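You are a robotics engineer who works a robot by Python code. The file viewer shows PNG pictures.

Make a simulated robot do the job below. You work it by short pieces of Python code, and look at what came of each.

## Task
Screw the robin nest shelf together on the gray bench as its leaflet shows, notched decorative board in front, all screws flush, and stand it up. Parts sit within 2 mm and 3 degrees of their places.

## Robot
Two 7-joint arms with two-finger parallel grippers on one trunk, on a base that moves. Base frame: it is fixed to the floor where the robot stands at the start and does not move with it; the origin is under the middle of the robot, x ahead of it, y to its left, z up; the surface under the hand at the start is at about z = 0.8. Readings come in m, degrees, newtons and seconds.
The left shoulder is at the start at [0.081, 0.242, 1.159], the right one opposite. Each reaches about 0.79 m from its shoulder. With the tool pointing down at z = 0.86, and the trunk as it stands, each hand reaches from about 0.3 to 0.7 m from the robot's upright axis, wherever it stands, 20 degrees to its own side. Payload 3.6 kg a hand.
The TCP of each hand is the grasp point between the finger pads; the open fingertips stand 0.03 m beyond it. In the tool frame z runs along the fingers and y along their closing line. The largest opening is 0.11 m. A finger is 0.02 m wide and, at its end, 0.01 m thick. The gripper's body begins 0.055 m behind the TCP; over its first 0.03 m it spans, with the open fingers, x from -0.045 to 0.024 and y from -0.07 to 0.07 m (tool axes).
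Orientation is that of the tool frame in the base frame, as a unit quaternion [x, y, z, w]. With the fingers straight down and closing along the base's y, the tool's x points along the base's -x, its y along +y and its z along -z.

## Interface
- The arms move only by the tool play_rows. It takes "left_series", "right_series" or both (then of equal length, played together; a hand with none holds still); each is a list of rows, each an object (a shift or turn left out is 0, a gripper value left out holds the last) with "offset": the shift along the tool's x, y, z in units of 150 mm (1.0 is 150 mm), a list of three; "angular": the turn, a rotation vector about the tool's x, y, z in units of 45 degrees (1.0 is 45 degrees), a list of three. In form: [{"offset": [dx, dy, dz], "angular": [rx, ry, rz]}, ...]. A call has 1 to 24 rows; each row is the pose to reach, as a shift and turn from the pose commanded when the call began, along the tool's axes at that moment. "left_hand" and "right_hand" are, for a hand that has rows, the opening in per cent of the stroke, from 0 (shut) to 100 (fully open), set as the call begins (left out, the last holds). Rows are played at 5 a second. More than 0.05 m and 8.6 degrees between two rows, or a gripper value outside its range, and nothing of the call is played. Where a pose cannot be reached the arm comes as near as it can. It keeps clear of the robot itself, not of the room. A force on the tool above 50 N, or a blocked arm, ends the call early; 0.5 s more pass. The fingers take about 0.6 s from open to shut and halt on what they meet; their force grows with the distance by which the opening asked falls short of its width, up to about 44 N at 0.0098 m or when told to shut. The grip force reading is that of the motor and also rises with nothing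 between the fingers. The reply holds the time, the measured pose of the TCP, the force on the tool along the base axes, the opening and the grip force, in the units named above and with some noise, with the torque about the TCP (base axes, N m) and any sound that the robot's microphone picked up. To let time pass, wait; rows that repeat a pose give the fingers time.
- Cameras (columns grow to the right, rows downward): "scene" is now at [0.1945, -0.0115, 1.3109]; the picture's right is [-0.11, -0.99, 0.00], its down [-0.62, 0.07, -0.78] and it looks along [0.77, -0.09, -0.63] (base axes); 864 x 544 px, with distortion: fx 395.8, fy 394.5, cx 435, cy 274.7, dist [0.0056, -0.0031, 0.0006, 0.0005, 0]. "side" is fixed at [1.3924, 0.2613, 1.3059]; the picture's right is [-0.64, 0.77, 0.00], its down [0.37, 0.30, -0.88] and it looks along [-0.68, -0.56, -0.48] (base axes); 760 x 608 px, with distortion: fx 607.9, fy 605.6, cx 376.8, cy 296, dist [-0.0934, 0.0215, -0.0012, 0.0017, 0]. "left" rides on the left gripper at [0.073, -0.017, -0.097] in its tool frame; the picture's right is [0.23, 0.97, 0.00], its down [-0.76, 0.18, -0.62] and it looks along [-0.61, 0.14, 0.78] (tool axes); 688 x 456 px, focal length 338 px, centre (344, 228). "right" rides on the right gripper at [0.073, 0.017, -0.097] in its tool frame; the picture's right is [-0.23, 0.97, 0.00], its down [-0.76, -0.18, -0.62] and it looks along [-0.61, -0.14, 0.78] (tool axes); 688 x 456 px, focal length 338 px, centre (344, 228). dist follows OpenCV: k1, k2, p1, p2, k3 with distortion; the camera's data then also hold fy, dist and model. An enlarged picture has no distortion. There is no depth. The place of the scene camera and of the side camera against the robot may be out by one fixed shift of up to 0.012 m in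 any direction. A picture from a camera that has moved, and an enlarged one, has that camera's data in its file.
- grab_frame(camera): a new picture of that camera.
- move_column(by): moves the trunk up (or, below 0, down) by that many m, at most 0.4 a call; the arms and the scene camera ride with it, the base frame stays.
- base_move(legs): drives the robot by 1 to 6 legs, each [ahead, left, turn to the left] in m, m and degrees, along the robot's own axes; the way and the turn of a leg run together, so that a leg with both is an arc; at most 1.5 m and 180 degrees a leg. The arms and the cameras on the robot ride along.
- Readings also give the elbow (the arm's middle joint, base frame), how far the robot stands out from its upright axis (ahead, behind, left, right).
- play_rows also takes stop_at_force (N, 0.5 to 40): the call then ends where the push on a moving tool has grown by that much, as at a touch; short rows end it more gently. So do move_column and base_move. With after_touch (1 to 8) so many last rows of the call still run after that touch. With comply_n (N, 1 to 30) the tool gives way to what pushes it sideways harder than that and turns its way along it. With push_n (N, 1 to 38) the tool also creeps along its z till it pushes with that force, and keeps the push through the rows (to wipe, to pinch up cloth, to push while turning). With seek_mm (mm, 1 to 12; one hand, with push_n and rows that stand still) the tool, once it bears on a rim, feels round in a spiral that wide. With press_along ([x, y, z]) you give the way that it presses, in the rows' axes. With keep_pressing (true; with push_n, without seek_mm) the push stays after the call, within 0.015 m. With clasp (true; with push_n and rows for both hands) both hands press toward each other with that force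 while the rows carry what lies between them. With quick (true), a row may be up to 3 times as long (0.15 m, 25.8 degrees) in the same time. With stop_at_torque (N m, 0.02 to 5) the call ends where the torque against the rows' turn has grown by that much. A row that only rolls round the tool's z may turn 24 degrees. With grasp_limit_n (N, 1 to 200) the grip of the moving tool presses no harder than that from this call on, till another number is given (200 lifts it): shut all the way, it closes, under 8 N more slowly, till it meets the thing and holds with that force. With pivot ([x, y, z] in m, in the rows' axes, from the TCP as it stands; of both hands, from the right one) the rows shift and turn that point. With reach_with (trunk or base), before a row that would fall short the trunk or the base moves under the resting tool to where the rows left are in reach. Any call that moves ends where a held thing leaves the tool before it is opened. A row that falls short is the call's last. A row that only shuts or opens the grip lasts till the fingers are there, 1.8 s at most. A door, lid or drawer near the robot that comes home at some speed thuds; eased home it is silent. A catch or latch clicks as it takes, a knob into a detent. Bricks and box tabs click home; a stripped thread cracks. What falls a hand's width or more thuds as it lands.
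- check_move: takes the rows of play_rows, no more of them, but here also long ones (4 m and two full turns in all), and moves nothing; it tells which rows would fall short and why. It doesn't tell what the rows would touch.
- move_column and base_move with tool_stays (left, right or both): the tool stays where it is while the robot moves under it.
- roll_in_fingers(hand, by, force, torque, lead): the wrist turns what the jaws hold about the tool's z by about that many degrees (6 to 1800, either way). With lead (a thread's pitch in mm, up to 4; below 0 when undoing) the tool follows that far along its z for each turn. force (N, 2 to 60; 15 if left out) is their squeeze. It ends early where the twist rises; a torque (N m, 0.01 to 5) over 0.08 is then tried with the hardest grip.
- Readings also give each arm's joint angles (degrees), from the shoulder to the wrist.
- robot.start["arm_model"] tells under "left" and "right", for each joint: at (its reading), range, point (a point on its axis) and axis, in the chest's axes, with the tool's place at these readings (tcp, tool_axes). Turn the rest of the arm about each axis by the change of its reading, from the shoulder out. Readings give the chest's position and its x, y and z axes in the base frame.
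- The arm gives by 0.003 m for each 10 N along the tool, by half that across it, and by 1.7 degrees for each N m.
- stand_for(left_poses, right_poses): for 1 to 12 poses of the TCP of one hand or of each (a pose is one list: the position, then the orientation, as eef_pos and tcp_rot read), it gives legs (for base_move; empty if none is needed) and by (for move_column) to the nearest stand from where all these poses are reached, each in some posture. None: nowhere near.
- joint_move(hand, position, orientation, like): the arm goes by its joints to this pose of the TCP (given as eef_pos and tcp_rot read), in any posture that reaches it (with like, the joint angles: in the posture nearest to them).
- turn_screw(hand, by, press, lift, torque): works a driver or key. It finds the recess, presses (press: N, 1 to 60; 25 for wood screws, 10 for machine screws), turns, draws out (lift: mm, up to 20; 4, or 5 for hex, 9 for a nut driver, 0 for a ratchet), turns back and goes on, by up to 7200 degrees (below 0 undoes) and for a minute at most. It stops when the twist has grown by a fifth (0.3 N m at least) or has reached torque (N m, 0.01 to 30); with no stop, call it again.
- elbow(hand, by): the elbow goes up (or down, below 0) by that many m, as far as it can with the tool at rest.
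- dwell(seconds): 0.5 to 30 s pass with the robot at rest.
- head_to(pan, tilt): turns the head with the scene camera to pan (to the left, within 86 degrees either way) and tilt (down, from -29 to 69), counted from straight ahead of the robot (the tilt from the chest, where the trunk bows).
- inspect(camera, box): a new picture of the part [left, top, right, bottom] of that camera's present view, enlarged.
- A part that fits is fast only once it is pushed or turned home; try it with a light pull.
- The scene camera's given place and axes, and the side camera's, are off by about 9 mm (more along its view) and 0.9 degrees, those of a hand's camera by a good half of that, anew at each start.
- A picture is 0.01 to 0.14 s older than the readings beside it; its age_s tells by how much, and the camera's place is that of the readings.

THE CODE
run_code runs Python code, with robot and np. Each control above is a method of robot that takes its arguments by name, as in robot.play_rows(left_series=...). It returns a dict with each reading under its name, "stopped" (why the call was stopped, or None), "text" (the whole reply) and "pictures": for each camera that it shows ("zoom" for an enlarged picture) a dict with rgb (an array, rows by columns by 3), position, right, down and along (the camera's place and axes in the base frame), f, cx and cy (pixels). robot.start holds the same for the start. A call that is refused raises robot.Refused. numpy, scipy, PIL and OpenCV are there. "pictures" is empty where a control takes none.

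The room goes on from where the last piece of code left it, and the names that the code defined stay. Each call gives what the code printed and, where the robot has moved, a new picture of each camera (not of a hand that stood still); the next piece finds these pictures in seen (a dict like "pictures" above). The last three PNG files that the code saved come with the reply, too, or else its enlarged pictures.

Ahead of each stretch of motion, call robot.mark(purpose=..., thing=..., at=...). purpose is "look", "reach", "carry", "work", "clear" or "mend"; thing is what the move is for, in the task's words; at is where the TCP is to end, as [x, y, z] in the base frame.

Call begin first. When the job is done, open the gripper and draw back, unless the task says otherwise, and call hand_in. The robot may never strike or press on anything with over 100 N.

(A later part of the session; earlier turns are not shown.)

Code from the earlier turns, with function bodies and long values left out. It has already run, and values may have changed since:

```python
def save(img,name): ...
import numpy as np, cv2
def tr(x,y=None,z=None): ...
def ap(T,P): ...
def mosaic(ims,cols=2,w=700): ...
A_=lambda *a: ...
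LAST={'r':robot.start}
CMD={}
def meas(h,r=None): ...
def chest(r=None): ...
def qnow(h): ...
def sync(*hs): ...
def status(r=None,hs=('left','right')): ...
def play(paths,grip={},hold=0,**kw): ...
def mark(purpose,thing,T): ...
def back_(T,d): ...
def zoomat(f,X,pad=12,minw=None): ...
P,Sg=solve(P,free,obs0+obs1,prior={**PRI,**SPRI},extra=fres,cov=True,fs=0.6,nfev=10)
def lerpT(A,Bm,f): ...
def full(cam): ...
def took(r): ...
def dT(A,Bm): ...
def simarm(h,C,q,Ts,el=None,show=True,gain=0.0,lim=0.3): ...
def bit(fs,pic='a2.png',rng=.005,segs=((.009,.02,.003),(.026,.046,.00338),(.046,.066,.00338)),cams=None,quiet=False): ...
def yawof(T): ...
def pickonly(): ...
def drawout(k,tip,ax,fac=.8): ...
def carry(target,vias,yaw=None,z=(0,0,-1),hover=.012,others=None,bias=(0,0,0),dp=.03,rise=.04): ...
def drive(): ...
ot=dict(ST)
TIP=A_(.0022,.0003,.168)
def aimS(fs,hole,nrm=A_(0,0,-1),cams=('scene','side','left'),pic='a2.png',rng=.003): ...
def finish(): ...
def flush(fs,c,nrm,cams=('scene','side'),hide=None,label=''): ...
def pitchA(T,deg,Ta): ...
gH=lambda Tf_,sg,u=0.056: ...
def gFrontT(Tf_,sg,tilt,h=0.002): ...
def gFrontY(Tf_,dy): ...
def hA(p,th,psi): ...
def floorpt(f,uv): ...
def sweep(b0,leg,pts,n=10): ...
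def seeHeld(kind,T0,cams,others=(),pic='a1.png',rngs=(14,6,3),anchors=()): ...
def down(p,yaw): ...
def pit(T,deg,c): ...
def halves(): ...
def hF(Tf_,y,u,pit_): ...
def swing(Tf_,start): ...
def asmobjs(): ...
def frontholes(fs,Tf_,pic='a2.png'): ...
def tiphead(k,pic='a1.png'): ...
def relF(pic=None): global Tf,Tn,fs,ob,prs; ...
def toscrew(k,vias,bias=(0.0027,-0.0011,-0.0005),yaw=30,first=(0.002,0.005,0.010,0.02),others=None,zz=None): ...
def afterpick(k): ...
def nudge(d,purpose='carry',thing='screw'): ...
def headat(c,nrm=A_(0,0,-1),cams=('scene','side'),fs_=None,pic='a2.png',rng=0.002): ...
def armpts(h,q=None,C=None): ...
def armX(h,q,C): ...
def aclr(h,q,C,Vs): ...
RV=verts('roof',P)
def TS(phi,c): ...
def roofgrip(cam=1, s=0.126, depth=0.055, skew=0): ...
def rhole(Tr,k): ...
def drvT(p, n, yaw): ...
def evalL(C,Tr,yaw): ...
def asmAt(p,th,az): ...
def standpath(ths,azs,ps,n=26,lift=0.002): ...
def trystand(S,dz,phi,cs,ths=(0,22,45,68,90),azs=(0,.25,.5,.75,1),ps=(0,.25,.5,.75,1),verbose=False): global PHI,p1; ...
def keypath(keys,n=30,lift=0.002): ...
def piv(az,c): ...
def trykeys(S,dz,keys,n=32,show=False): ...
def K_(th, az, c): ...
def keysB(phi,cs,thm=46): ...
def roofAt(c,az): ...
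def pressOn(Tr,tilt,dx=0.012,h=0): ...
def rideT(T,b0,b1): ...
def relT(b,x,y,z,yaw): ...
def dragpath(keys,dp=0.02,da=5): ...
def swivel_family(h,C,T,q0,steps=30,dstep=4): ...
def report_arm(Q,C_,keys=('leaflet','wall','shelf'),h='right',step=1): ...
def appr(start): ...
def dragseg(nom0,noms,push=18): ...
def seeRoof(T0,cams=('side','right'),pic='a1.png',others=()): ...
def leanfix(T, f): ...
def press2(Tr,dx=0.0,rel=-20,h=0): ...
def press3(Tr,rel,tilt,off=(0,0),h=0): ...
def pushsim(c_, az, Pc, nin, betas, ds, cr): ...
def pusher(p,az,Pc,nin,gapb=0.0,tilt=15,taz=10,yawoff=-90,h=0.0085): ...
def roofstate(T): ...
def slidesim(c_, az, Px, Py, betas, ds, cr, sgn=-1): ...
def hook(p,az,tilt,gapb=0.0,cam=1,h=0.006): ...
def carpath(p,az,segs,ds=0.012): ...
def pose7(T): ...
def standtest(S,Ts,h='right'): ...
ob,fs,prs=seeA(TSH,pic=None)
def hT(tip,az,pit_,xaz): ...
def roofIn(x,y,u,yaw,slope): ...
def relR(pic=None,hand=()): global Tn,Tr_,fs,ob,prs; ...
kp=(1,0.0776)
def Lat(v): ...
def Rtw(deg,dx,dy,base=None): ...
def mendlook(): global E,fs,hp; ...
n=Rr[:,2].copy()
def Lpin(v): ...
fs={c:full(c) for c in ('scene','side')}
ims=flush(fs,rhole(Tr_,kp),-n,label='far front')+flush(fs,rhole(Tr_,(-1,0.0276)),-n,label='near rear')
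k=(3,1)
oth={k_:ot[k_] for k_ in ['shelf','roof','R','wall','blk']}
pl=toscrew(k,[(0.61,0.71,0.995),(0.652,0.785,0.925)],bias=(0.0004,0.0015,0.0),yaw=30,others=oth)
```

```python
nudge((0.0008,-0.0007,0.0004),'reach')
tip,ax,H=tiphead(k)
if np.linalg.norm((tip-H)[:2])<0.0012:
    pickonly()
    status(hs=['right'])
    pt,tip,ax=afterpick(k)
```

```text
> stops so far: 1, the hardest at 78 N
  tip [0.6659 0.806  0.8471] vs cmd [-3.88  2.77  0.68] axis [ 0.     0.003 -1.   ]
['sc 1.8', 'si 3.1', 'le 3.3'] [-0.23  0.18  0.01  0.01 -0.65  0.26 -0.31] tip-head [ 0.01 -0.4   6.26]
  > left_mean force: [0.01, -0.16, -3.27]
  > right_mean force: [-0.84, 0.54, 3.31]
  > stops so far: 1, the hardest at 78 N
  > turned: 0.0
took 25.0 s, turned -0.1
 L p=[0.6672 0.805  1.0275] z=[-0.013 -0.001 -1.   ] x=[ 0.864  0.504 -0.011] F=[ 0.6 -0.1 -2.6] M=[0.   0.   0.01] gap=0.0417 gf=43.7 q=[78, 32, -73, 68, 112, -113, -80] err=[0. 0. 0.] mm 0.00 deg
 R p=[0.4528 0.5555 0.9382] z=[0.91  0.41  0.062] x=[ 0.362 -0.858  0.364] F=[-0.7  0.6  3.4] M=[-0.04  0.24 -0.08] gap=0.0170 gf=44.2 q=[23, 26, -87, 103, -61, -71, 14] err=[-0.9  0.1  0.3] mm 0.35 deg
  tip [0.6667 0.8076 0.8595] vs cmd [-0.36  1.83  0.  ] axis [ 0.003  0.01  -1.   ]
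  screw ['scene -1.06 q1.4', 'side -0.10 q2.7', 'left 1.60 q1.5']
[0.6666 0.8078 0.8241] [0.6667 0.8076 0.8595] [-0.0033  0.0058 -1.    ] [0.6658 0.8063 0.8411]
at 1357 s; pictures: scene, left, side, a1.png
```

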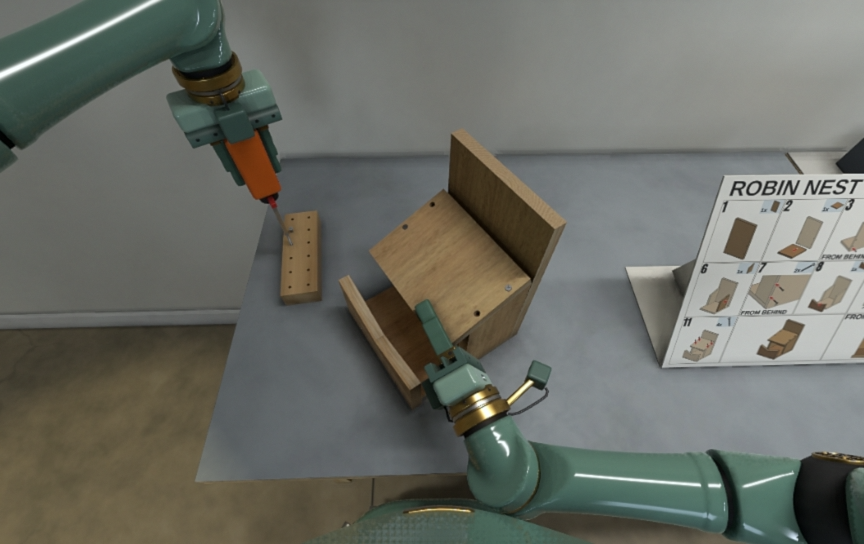

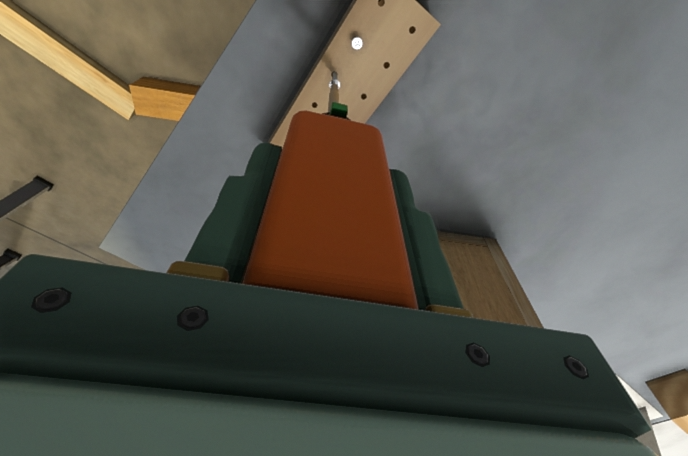

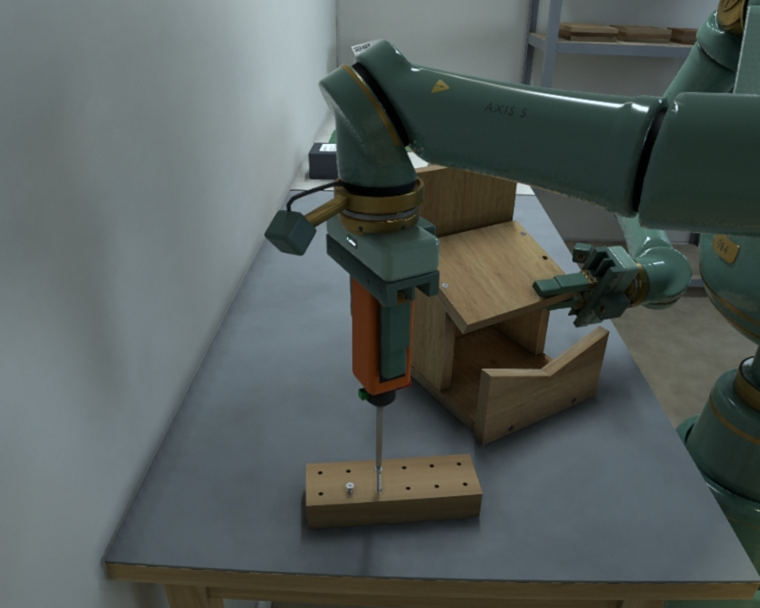

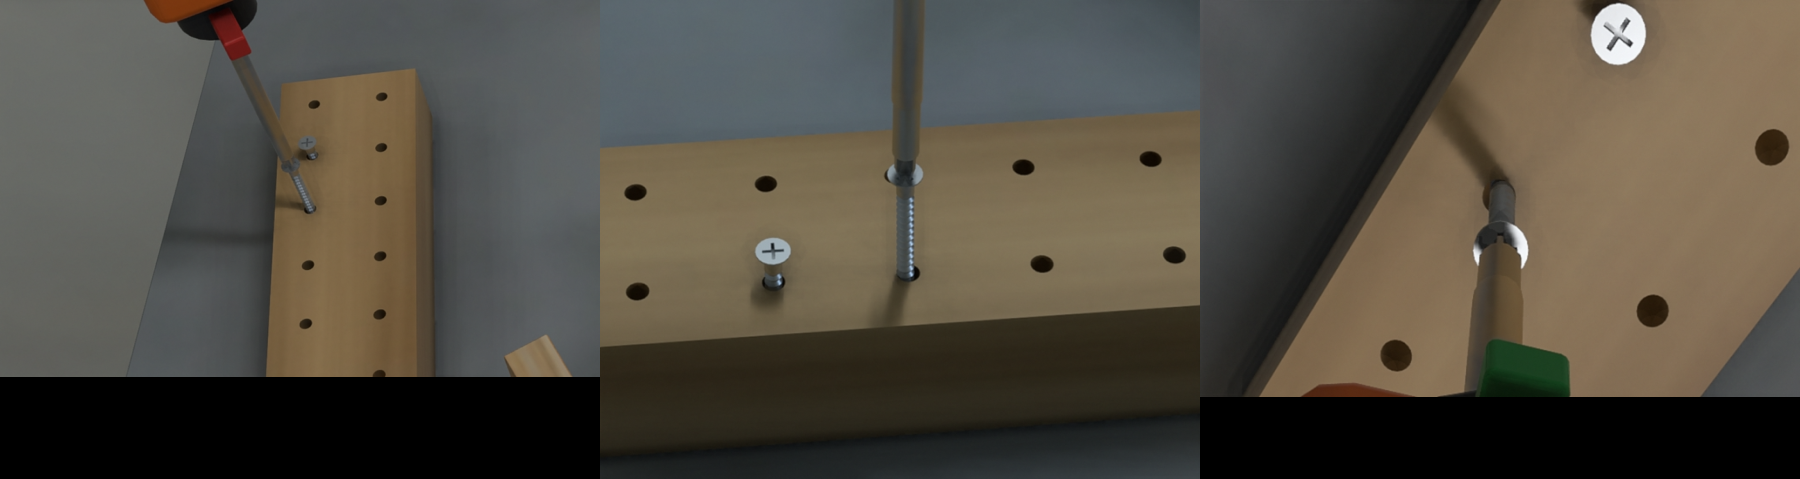

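```python
drawout(k,tip,ax,fac=0.5)
kh=(1,0.0276); hole=rhole(Tr_,kh); n=Tr_[:3,2].copy(); Rr=Tr_[:3,:3].copy()
oth={k_:ot[k_] for k_ in ['shelf','roof','R','wall']}
pl=carry(hole,[(0.645,0.72,1.0),tuple(hole+n*0.062+A_(0.003,0.025,0))],yaw=30,z=-n,hover=0.0055,others=oth,bias=(0.0005,-0.0005,0),rise=0.03)
q,out=simarm('left',chest(),qnow('left'),pl)
print([ap(T,TIP).round(3).tolist() for T in pl])
fs={c:full(c) for c in ('scene','side','left')}
save(mosaic([zoomat(fs[c],np.array([ap(meas('left'),TIP),ap(meas('left'),TIP+A_(0,0,0.036))]),10)['rgb'] for c in fs],3,600),'a1.png')
```

```text
centre by [-0.43 -0.73  0.  ]
  > stops so far: 1, the hardest at 78 N
clear screw 14 {'shelf': '14@13', 'roof': '-1@13', 'R': '139@13', 'wall': '264@2'}
clear  14 {'shelf': '39@13', 'roof': '41@13', 'R': '142@13', 'wall': '178@0'}
L err 0.000 end [88, 30, -71, 103, 116, -104, -46] min [82, 30, -74, 69, 116, -120, -75] max [91, 39, -70, 104, 126, -104, -46] elbow [0.43 0.93 1.27] wrist [0.54 0.68 1.35]
[[0.667, 0.805, 0.901], [0.667, 0.805, 0.919], [0.667, 0.79, 0.946], [0.66, 0.768, 0.968], [0.652, 0.742, 0.987], [0.643, 0.714, 1.003], [0.632, 0.685, 1.016], [0.62, 0.656, 1.026], [0.611, 0.624, 1.035], [0.611, 0.591, 1.037], [0.612, 0.578, 1.027], [0.612, 0.571, 1.022], [0.613, 0.568, 1.02], [0.613, 0.568, 1.019]]
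at 1359 s; pictures: scene, left, side, a1.png
```

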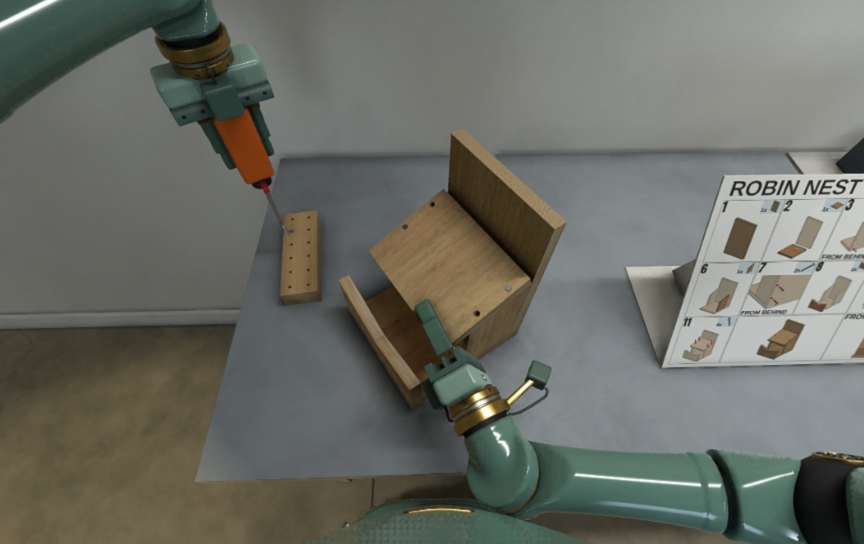

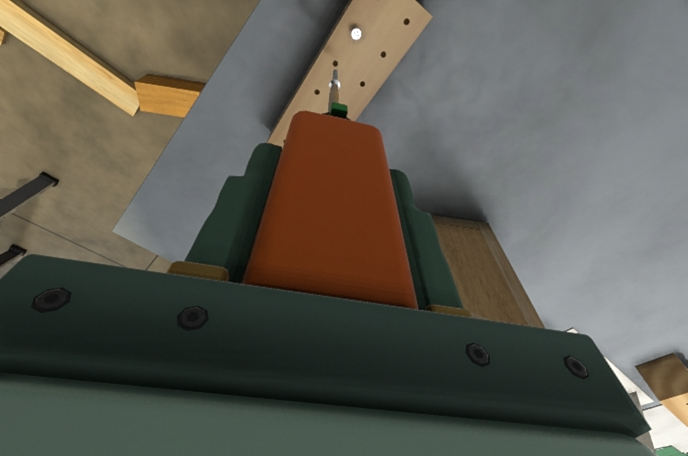

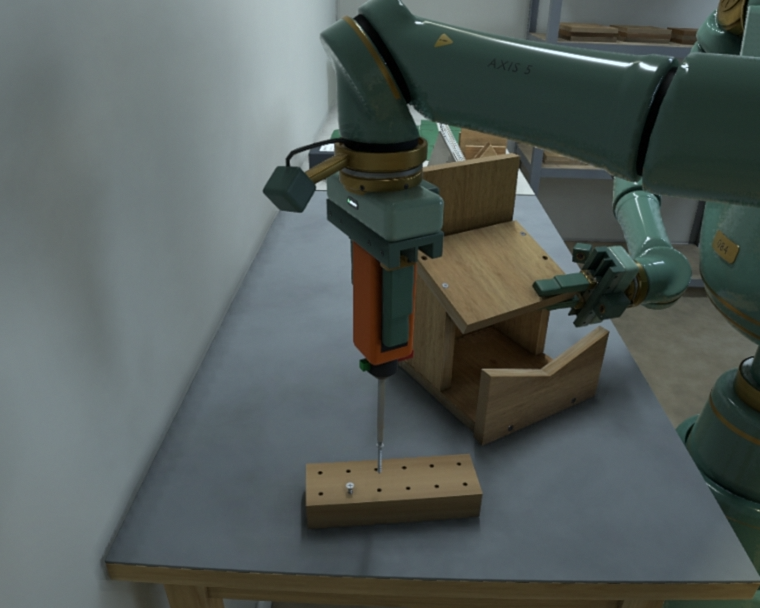

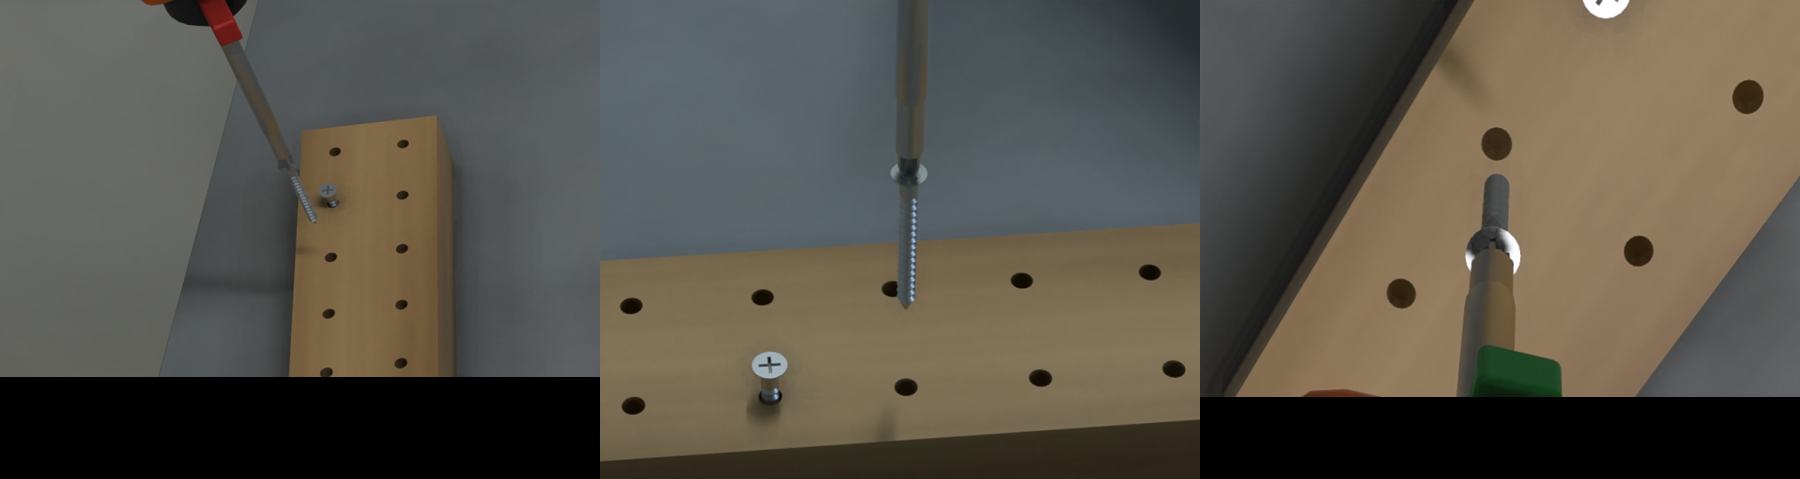

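```python
mark('carry','screw',pl[-1])
play({'left':pl})
status()
E=relR()
hole=rhole(Tr_,kh)
fs={c:full(c) for c in ('scene','side')}
pt,O_,H,ax=aimS(fs,hole,nrm=-n,cams=('scene','side'))
print('pt-hole (roof frame)',(Rr.T@(pt-O_)*1e3).round(2),'axis',(Rr.T@ax).round(3))
```

```text
> stops so far: 1, the hardest at 78 N
 L p=[0.5776 0.6176 1.1745] z=[ 0.204 -0.309 -0.929] x=[0.862 0.507 0.021] F=[-0.7  0.3 -3. ] M=[ 0.01 -0.01 -0.03] gap=0.0417 gf=43.1 q=[88, 30, -70, 104, 116, -104, -45] err=[ 0.9 -1.5 -0.6] mm 0.16 deg
 R p=[0.4529 0.5556 0.9382] z=[0.91  0.411 0.062] x=[ 0.362 -0.857  0.367] F=[-0.8  0.3  4. ] M=[-0.22  0.33 -0.29] gap=0.0170 gf=44.0 q=[23, 26, -87, 103, -61, -71, 13] err=[-0.8  0.2  0.3] mm 0.40 deg
sc:612/0.24 sc:506/0.22 sc:620/0.27 sc:285/0.30 sc:461/0.34 sc:438/0.34 si:626/0.36 si:672/0.30 si:748/0.43 si:625/0.41 si:488/0.32 si:578/0.45
  shot280_scene [ 1.1  0.5 -0.   1.5 -0.2  0.4] +- [0.2 0.2 0.1 0.3 0.3 0.2]
  back_194 [ 0.39  0.16  0.09 -0.19 -0.2   4.16] +- [0.02 0.06 0.05 0.17 0.15 0.16]
  roof_171 [  6.1   -7.5   -4.79  -3.81  -1.69 -19.85] +- [0.02 0.07 0.04 0.29 0.32 0.23]
shelf dp [0.38 0.11 0.08] mm, dr [-0.01 -0.01  0.24] deg 
 roof err dp [0.61 0.7  0.4 ] mm, dr [-0.13  0.    0.23] deg 
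 holes-pilots {(-1, 0.0276): [-0.06, 0.39, 0.36], (-1, 0.0776): [-0.11, 0.33, 0.32], (1, 0.0276): [0.9, 1.08, 0.37], (1, 0.0776): [0.69, 1.03, 0.29]}
  tip [0.612  0.568  1.0177] vs cmd [-0.72  0.22 -1.54] axis [ 0.219 -0.306 -0.927]
  head ['sc 2.9', 'si 3.1'] [-0.04  0.04 -0.05 -0.03] vs shaft [-0.05  0.45  0.83] 
  hole ['sc 2.6', 'si 2.8'] [-0.09  0.08 -0.11 -0.05 -0.02] vs model [ 0.22 -0.11  0.14]
pt-hole (roof frame) [0.15 0.43 4.77] axis [ 0.017 -0.003 -1.   ]
at 1362 s; pictures: scene, left, side, a2.png
```

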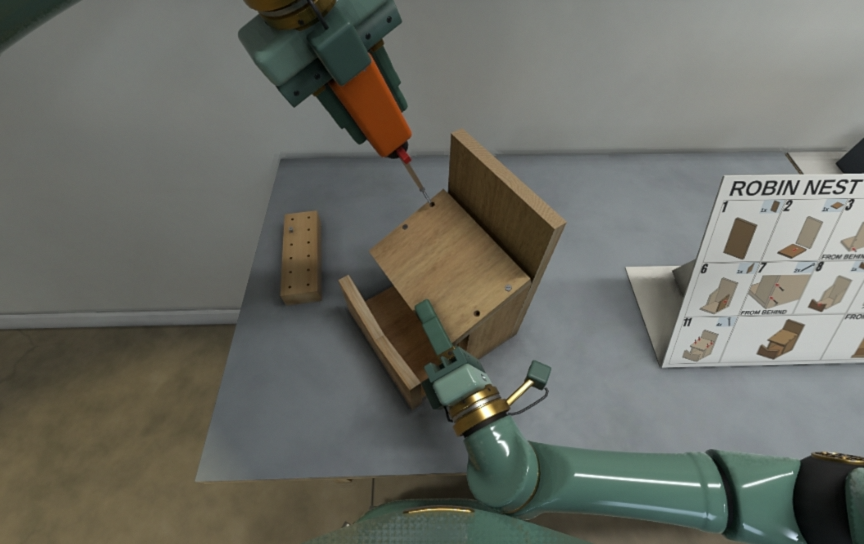

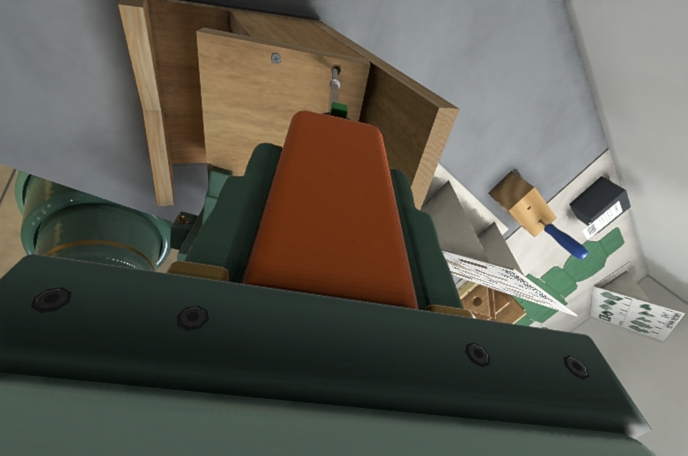

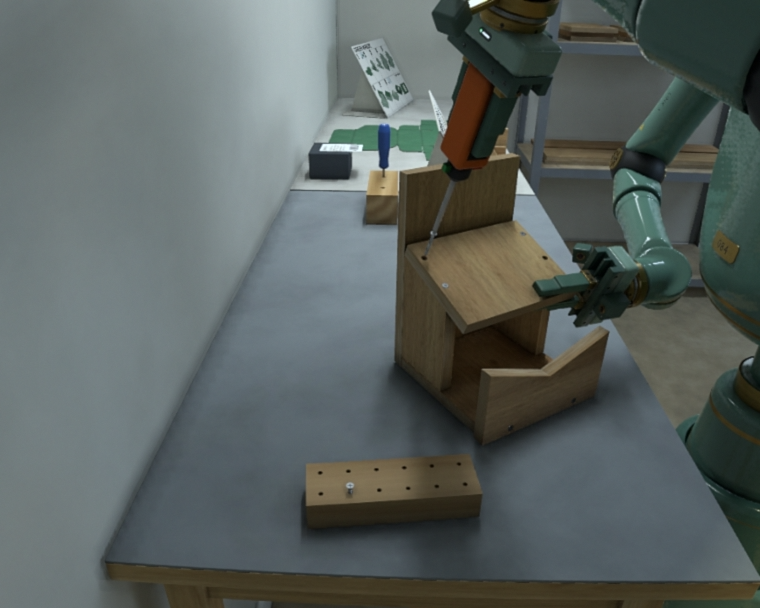

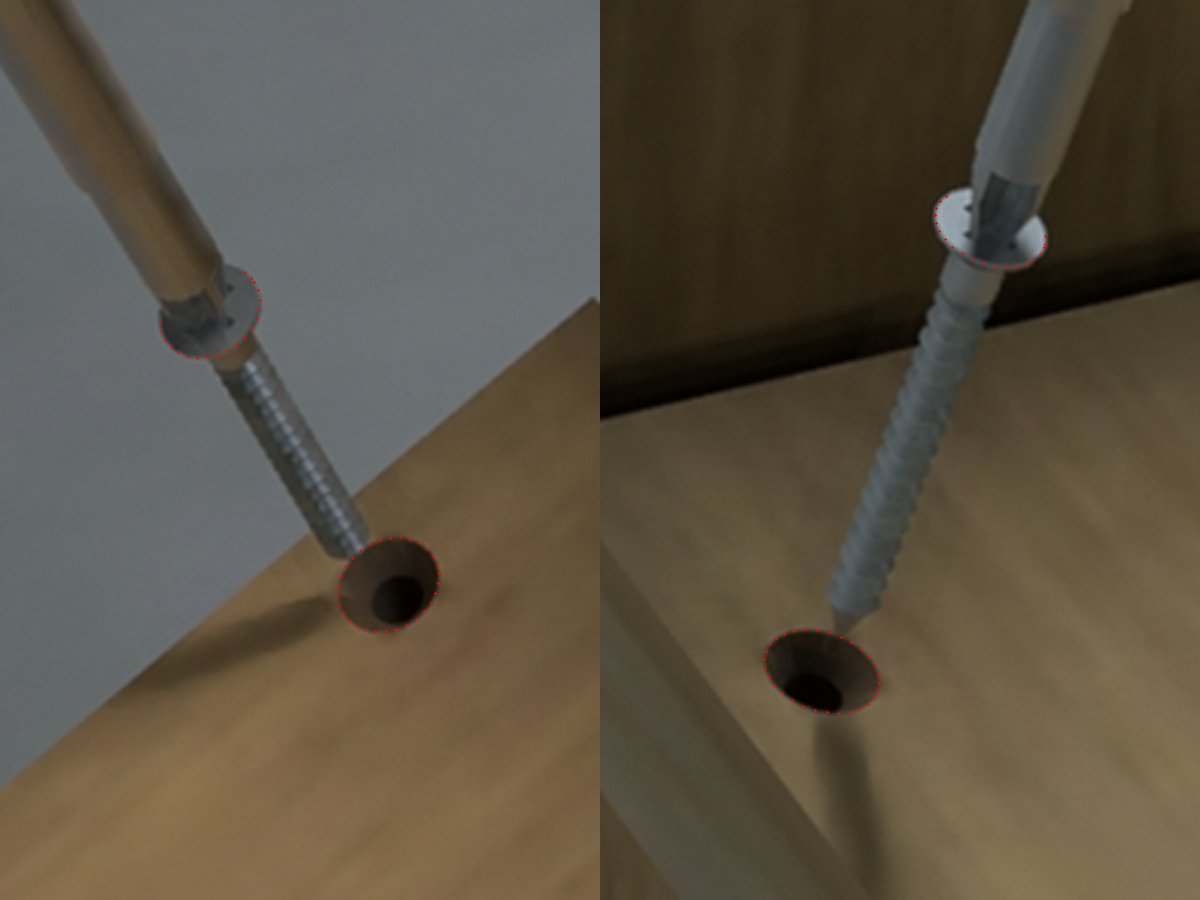

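```python
nudge(Rr@A_(-0.0004,-0.0007,0.0))
fs={c:full(c) for c in ('scene','side')}
pt,O_,H,ax=aimS(fs,hole,nrm=-n,cams=('scene','side'),pic=None)
e=Rr.T@(pt-O_); print('pt-hole (roof frame)',(e*1e3).round(2))
if np.linalg.norm(e[:2]-A_(-0.0004,-0.0003,0)[:2])<0.0012:
    drive()
    E=relR()
    fs={c:full(c) for c in ('scene','side')}
    ims=flush(fs,rhole(Tr_,kh),-n,label='far rear')+flush(fs,rhole(Tr_,kp),-n,label='far front')
    save(np.hstack(ims),'a1.png')
```

```text
> stops so far: 1, the hardest at 78 N
  tip [0.6119 0.5681 1.0178] vs cmd [-0.82  1.14 -1.71] axis [ 0.218 -0.306 -0.927]
  head ['sc 2.9', 'si 3.1'] [-0.04  0.03 -0.04 -0.02] vs shaft [-0.05  0.39  0.78] 
  hole ['sc 2.6', 'si 2.9'] [-0.07  0.07 -0.09 -0.04 -0.02] vs model [ 0.25 -0.12  0.13]
pt-hole (roof frame) [0.07 0.56 4.87]
STOPPED: the driver has come to a stand: the screw is home, or wants a harder push
  > stops so far: 1, the hardest at 78 N
  > turned: 0.0
took 31.600000000000136
 L p=[0.5854 0.5998 1.1401] z=[ 0.206 -0.276 -0.939] x=[0.85  0.526 0.031] F=[ 0.5 -0.3 -3.1] M=[-0.09  0.01 -0.03] gap=0.0417 gf=43.9 q=[86, 26, -73, 100, 110, -102, -45] err=[  8.6 -18.6 -35.3] mm 2.32 deg
 R p=[0.4532 0.5555 0.9381] z=[0.911 0.409 0.062] x=[ 0.361 -0.858  0.365] F=[-1.2  0.9 -3.2] M=[-0.06  0.21 -0.28] gap=0.0170 gf=43.7 q=[23, 26, -87, 103, -61, -71, 14] err=[-0.6  0.1  0.2] mm 0.45 deg
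sc:617/0.24 sc:501/0.23 sc:618/0.27 sc:282/0.31 sc:471/0.40 sc:437/0.35 si:608/0.36 si:649/0.27 si:763/0.43 si:616/0.40 si:484/0.33 si:571/0.46
  shot281_scene [ 0.9  0.5 -0.   1.8 -0.1  0.4] +- [0.2 0.2 0.1 0.3 0.3 0.2]
  back_195 [ 0.92 -0.16  0.15  0.31  0.28  3.75] +- [0.02 0.06 0.05 0.18 0.15 0.15]
  roof_171 [  6.66  -7.88  -4.62  -2.66  -0.9  -20.59] +- [0.02 0.07 0.04 0.29 0.32 0.23]
shelf dp [ 0.85 -0.13  0.15] mm, dr [0.02 0.02 0.21] deg 
 roof err dp [0.55 0.64 0.38] mm, dr [-0.09  0.    0.22] deg 
 holes-pilots {(-1, 0.0276): [-0.11, 0.36, 0.36], (-1, 0.0776): [-0.15, 0.29, 0.35], (1, 0.0276): [0.85, 0.98, 0.37], (1, 0.0776): [0.66, 0.94, 0.33]}
far rear ['sc 1.3', 'si 1.7'] [ 0.19 -0.16  0.22  0.12] off [-0.28 -0.58  0.45] proud 0.29
far front ['sc 1.5', 'si 2.2'] [-0.14  0.08 -0.15 -0.06] off [ 0.16 -0.53  0.19] proud -0.02
at 1395 s; pictures: scene, left, side, a1.png
```

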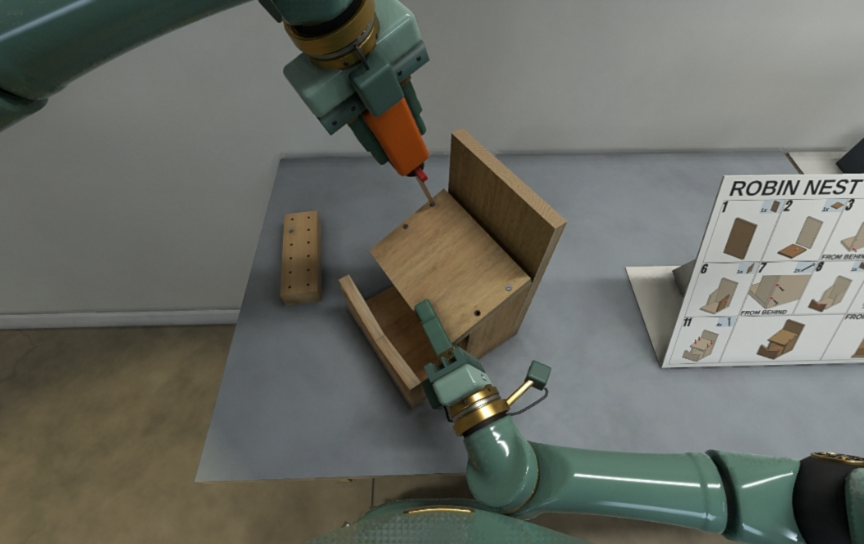

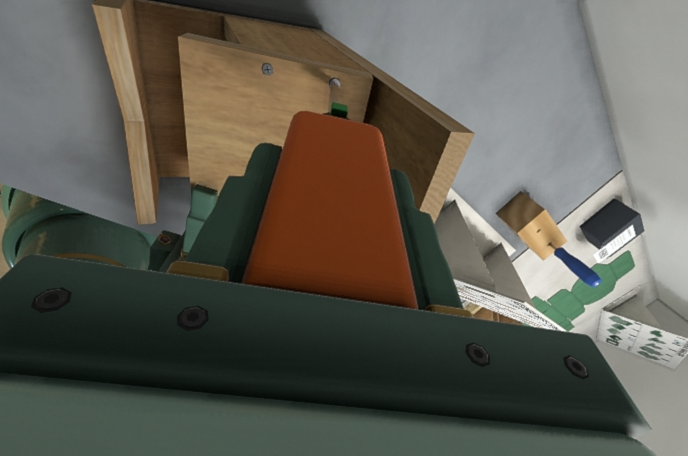

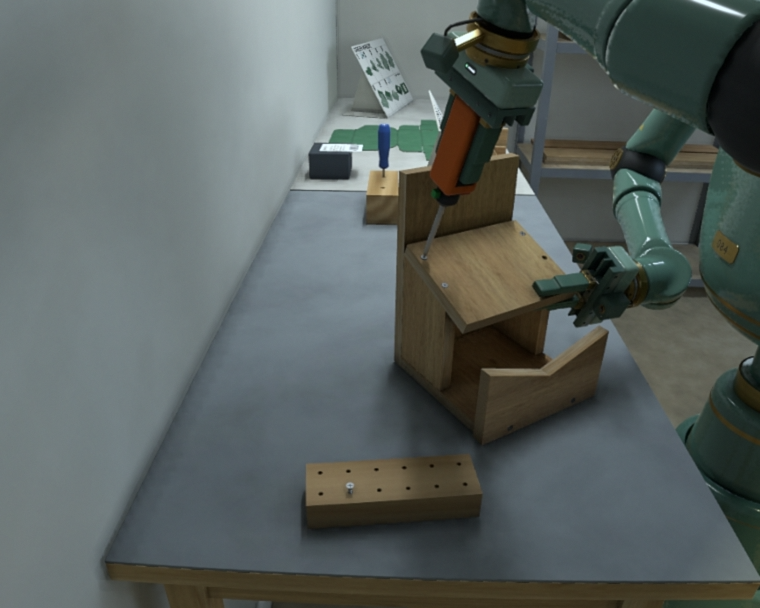

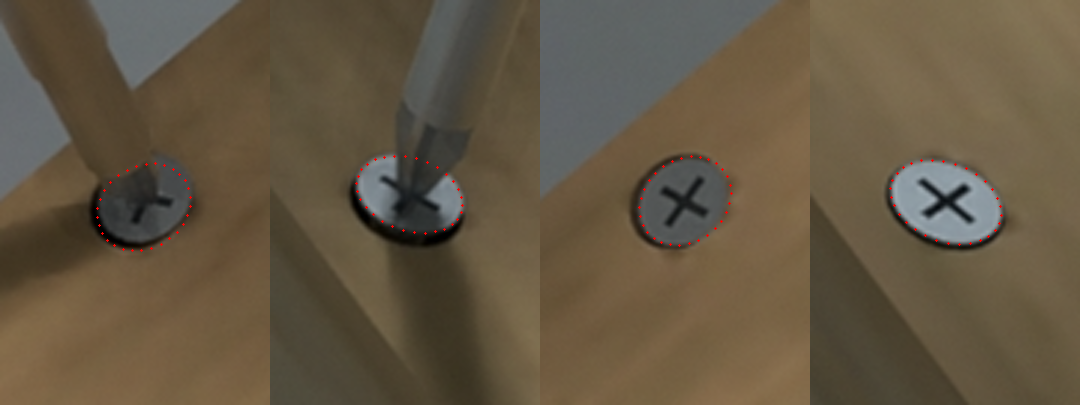

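```python
L0=CMD['left']
pre=[back_(L0,h) for h in (0.003,0.009,0.018,0.025)]
mark('clear','screw',pre[-1])
play({'left':pre})
E=relR()
fs={c:full(c) for c in ('scene','side')}
ims=flush(fs,rhole(Tr_,kh),-n,label='far rear')+flush(fs,rhole(Tr_,kp),-n,label='far front')+flush(fs,rhole(Tr_,(-1,0.0276)),-n,label='near rear')
f=full('left')
save(np.vstack([np.hstack(ims)]),'a1.png')
save(zoomat(f,np.array([rhole(Tr_,kh),rhole(Tr_,kp)]),8)['rgb'],'a2.png')
```

```text
> stops so far: 1, the hardest at 78 N
sc:615/0.24 sc:502/0.24 sc:619/0.29 sc:286/0.32 sc:471/0.41 sc:437/0.36 si:617/0.35 si:664/0.26 si:752/0.42 si:621/0.38 si:488/0.33 si:567/0.44
  shot282_scene [ 1.   0.5 -0.1  1.7 -0.1  0.4] +- [0.2 0.2 0.1 0.3 0.3 0.2]
  back_196 [ 1.02 -0.03  0.14  0.06  0.26  5.8 ] +- [0.02 0.06 0.05 0.18 0.15 0.15]
  roof_171 [  6.62  -7.83  -4.66  -3.08  -1.16 -18.57] +- [0.02 0.07 0.04 0.29 0.32 0.23]
shelf dp [ 0.94 -0.05  0.14] mm, dr [0.   0.01 0.33] deg 
 roof err dp [0.54 0.65 0.4 ] mm, dr [-0.11 -0.    0.21] deg 
 holes-pilots {(-1, 0.0276): [-0.12, 0.37, 0.36], (-1, 0.0776): [-0.15, 0.31, 0.34], (1, 0.0276): [0.84, 0.99, 0.39], (1, 0.0776): [0.65, 0.94, 0.33]}
far rear ['sc 1.5', 'si 1.8'] [-0.09  0.08 -0.11 -0.06] off [-0.01 -0.59  0.74] proud 0.51
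far front ['sc 1.5', 'si 2.2'] [-0.14  0.08 -0.15 -0.06] off [ 0.19 -0.54  0.13] proud -0.09
near rear ['sc 1.7', 'si 1.4'] [ 0.08 -0.08  0.11  0.03] off [ 0.19 -0.22  0.16] proud 0.04
at 1396 s; pictures: scene, left, side, a1.png, a2.png
```

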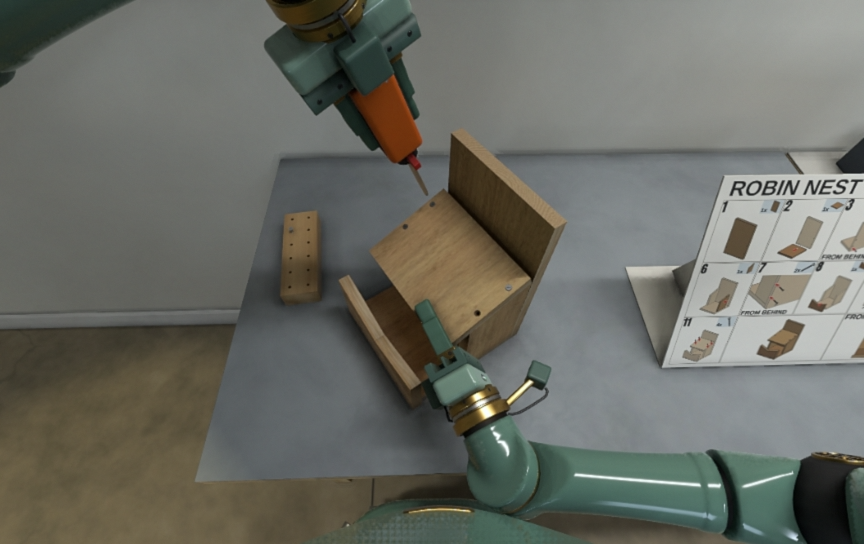

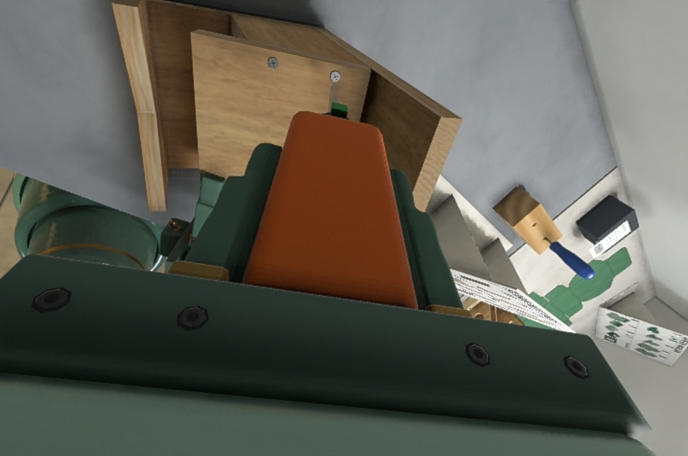

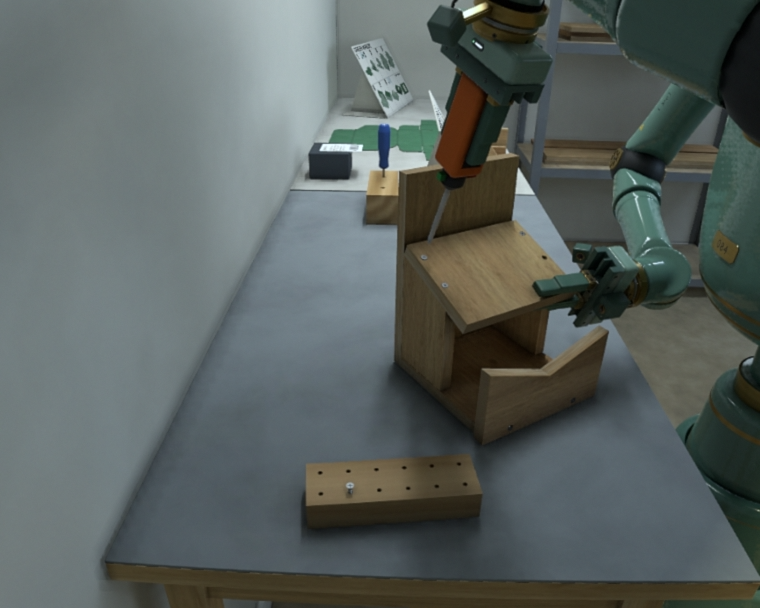

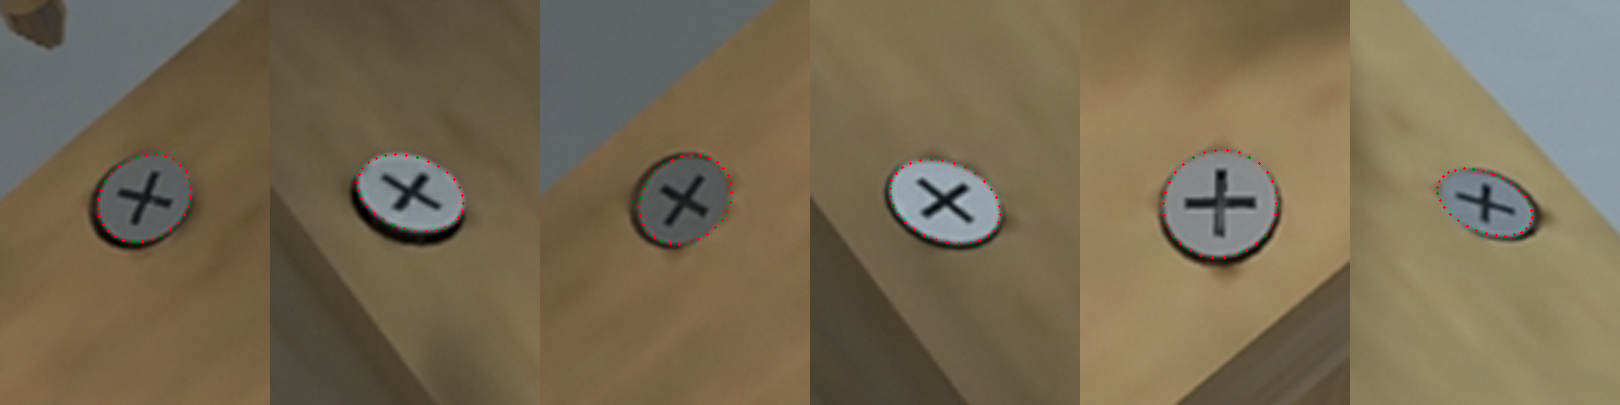

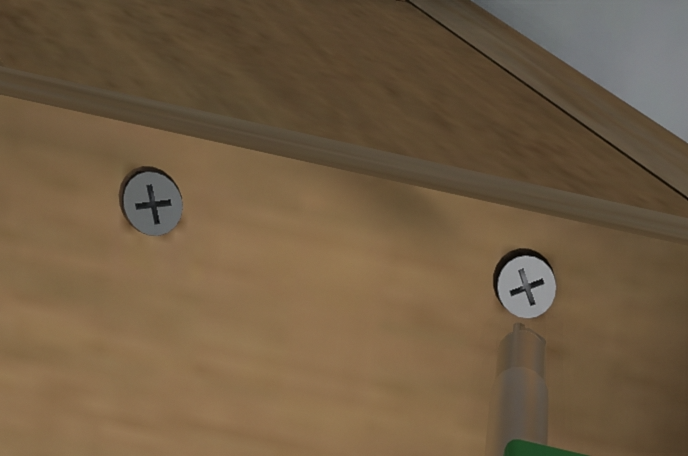

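```python
n=Tr_[:3,2].copy(); Rr=Tr_[:3,:3].copy()
hd_=headat(rhole(Tr_,kh),nrm=-n,fs_=fs,pic=None,rng=0.0015)
tip,ax,vs=bit(fs,None,quiet=True)
L0=CMD['left']
offw=tip-ap(L0,TIP)
g=drvT(hd_+n*0.0045-offw,n,yawof(L0))
print(dT(g,L0))
mark('mend','screw',g)
play({'left':[lerpT(L0,g,f) for f in (0.35,0.7,0.9,0.98,1.0)]})
status()
fs={c:full(c) for c in ('scene','side')}
tip,ax,vs=bit(fs,None,quiet=True)
Hh=headat(hd_,nrm=-n,fs_=fs,rng=0.0015)
print('tip-head',(Rr.T@(tip-Hh)*1e3).round(2),'axis',(Rr.T@ax).round(3))
```

```text
head ['sc 1.7', 'si 1.9'] [-0.08  0.1  -0.11 -0.02 -0.14] [ 0.01 -0.62  0.7 ]
  tip [0.6161 0.5623 1.0053] vs cmd [-0.64  1.02 -0.73] axis [ 0.219 -0.265 -0.939]
dp [  4.37  -0.31 -20.55] mm, dr [-2.06  0.21  0.18] deg
  > stops so far: 1, the hardest at 78 N
 L p=[0.5861 0.6077 1.1434] z=[ 0.199 -0.305 -0.931] x=[0.843 0.538 0.004] F=[-0.1  0.1 -3.5] M=[ 0.    0.   -0.01] gap=0.0417 gf=43.7 q=[85, 28, -72, 101, 110, -101, -46] err=[1.5 1.3 0.4] mm 0.70 deg
 R p=[0.453  0.5554 0.9381] z=[0.908 0.415 0.062] x=[ 0.366 -0.855  0.366] F=[ 1.2 -1.6 -0.3] M=[-0.04  0.27 -0.39] gap=0.0170 gf=43.7 q=[23, 26, -87, 103, -61, -70, 14] err=[-0.8  0.   0.2] mm 0.20 deg
  tip [0.6204 0.5576 0.9868] vs cmd [-0.33  2.13 -0.31] axis [ 0.211 -0.299 -0.931]
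head ['sc 2.2', 'si 2.0'] [ 0.24 -0.15  0.24  0.18 -0.17] [-0.34  1.45  0.04]
tip-head [ 0.37 -0.73  4.62] axis [ 0.012  0.004 -1.   ]
at 1398 s; pictures: scene, left, side, a2.png
```

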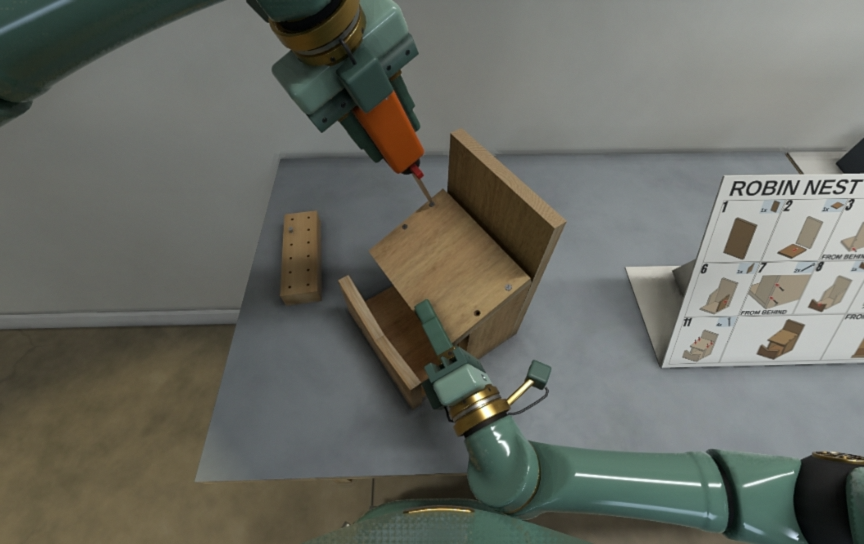

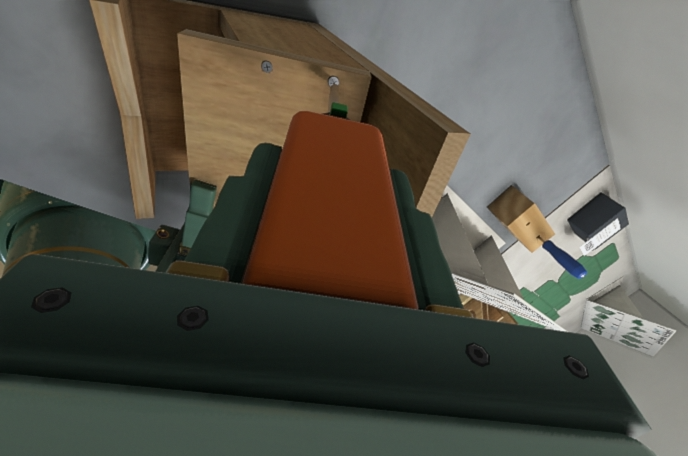

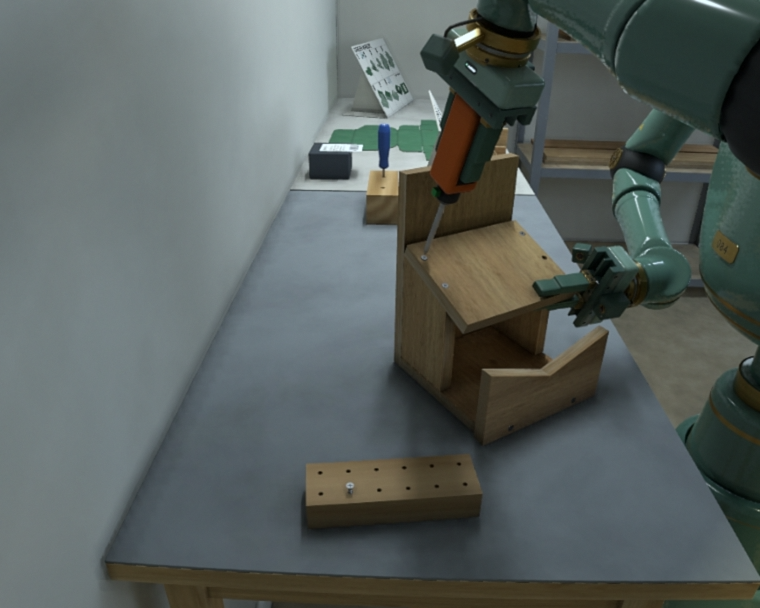

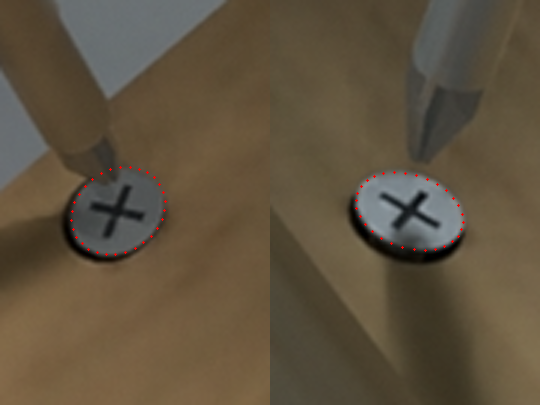

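```python
t0=LAST['r']['time_s']
mark('work','screw',CMD['left']@tr(0,0,0.005))
r=took(robot.turn_screw(hand='left',by=7200,press=32,lift=4)); print('took',r['time_s']-t0)
status(); sync('left')
E=relR()
n=Tr_[:3,2].copy(); Rr=Tr_[:3,:3].copy()
fs={c:full(c) for c in ('scene','side')}
ims=flush(fs,rhole(Tr_,kh),-n,label='far rear')+flush(fs,rhole(Tr_,kp),-n,label='far front')
save(np.hstack(ims),'a1.png')
```

```text
STOPPED: the twist has grown
  > heard: click
  > stops so far: 1, the hardest at 78 N
  > turned: 0.0
took 22.0
 L p=[0.5873 0.6035 1.1357] z=[ 0.204 -0.302 -0.931] x=[ 0.821  0.57  -0.005] F=[ 0.3  0.  -3.2] M=[-0.01 -0.02  0.  ] gap=0.0417 gf=43.8 q=[84, 28, -73, 101, 109, -100, -43] err=[ 2.7 -2.9 -7.3] mm 2.94 deg
 R p=[0.4545 0.5554 0.9383] z=[0.907 0.416 0.06 ] x=[ 0.368 -0.856  0.364] F=[ 0.   0.9 -1.1] M=[-0.04  0.26 -0.33] gap=0.0170 gf=43.8 q=[23, 26, -87, 103, -61, -70, 14] err=[0.7 0.  0.4] mm 0.20 deg
sc:616/0.23 sc:504/0.24 sc:617/0.27 sc:285/0.31 sc:469/0.40 sc:434/0.36 si:617/0.35 si:656/0.28 si:756/0.43 si:621/0.39 si:478/0.34 si:576/0.46
  shot285_scene [ 0.9  0.5 -0.   1.7  0.1  0.4] +- [0.2 0.2 0.1 0.3 0.3 0.2]
  back_197 [2.17 0.19 0.14 0.33 0.34 9.01] +- [0.02 0.06 0.05 0.17 0.15 0.15]
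  roof_171 [  7.52  -7.79  -4.63  -2.54  -0.93 -15.37] +- [0.02 0.07 0.04 0.29 0.32 0.23]
shelf dp [2.06 0.2  0.14] mm, dr [0.02 0.02 0.52] deg 
 roof err dp [0.48 0.63 0.38] mm, dr [-0.09 -0.    0.21] deg 
 holes-pilots {(-1, 0.0276): [-0.17, 0.36, 0.35], (-1, 0.0776): [-0.21, 0.3, 0.34], (1, 0.0276): [0.78, 0.97, 0.38], (1, 0.0776): [0.6, 0.93, 0.34]}
far rear ['sc 1.2', 'si 1.7'] [ 0.07 -0.06  0.08  0.04] off [-0.01 -0.8  -0.08] proud -0.31
far front ['sc 1.5', 'si 2.2'] [-0.15  0.09 -0.16 -0.07] off [ 0.14 -0.51  0.22] proud 0.02
at 1420 s; pictures: scene, left, side, a1.png
```

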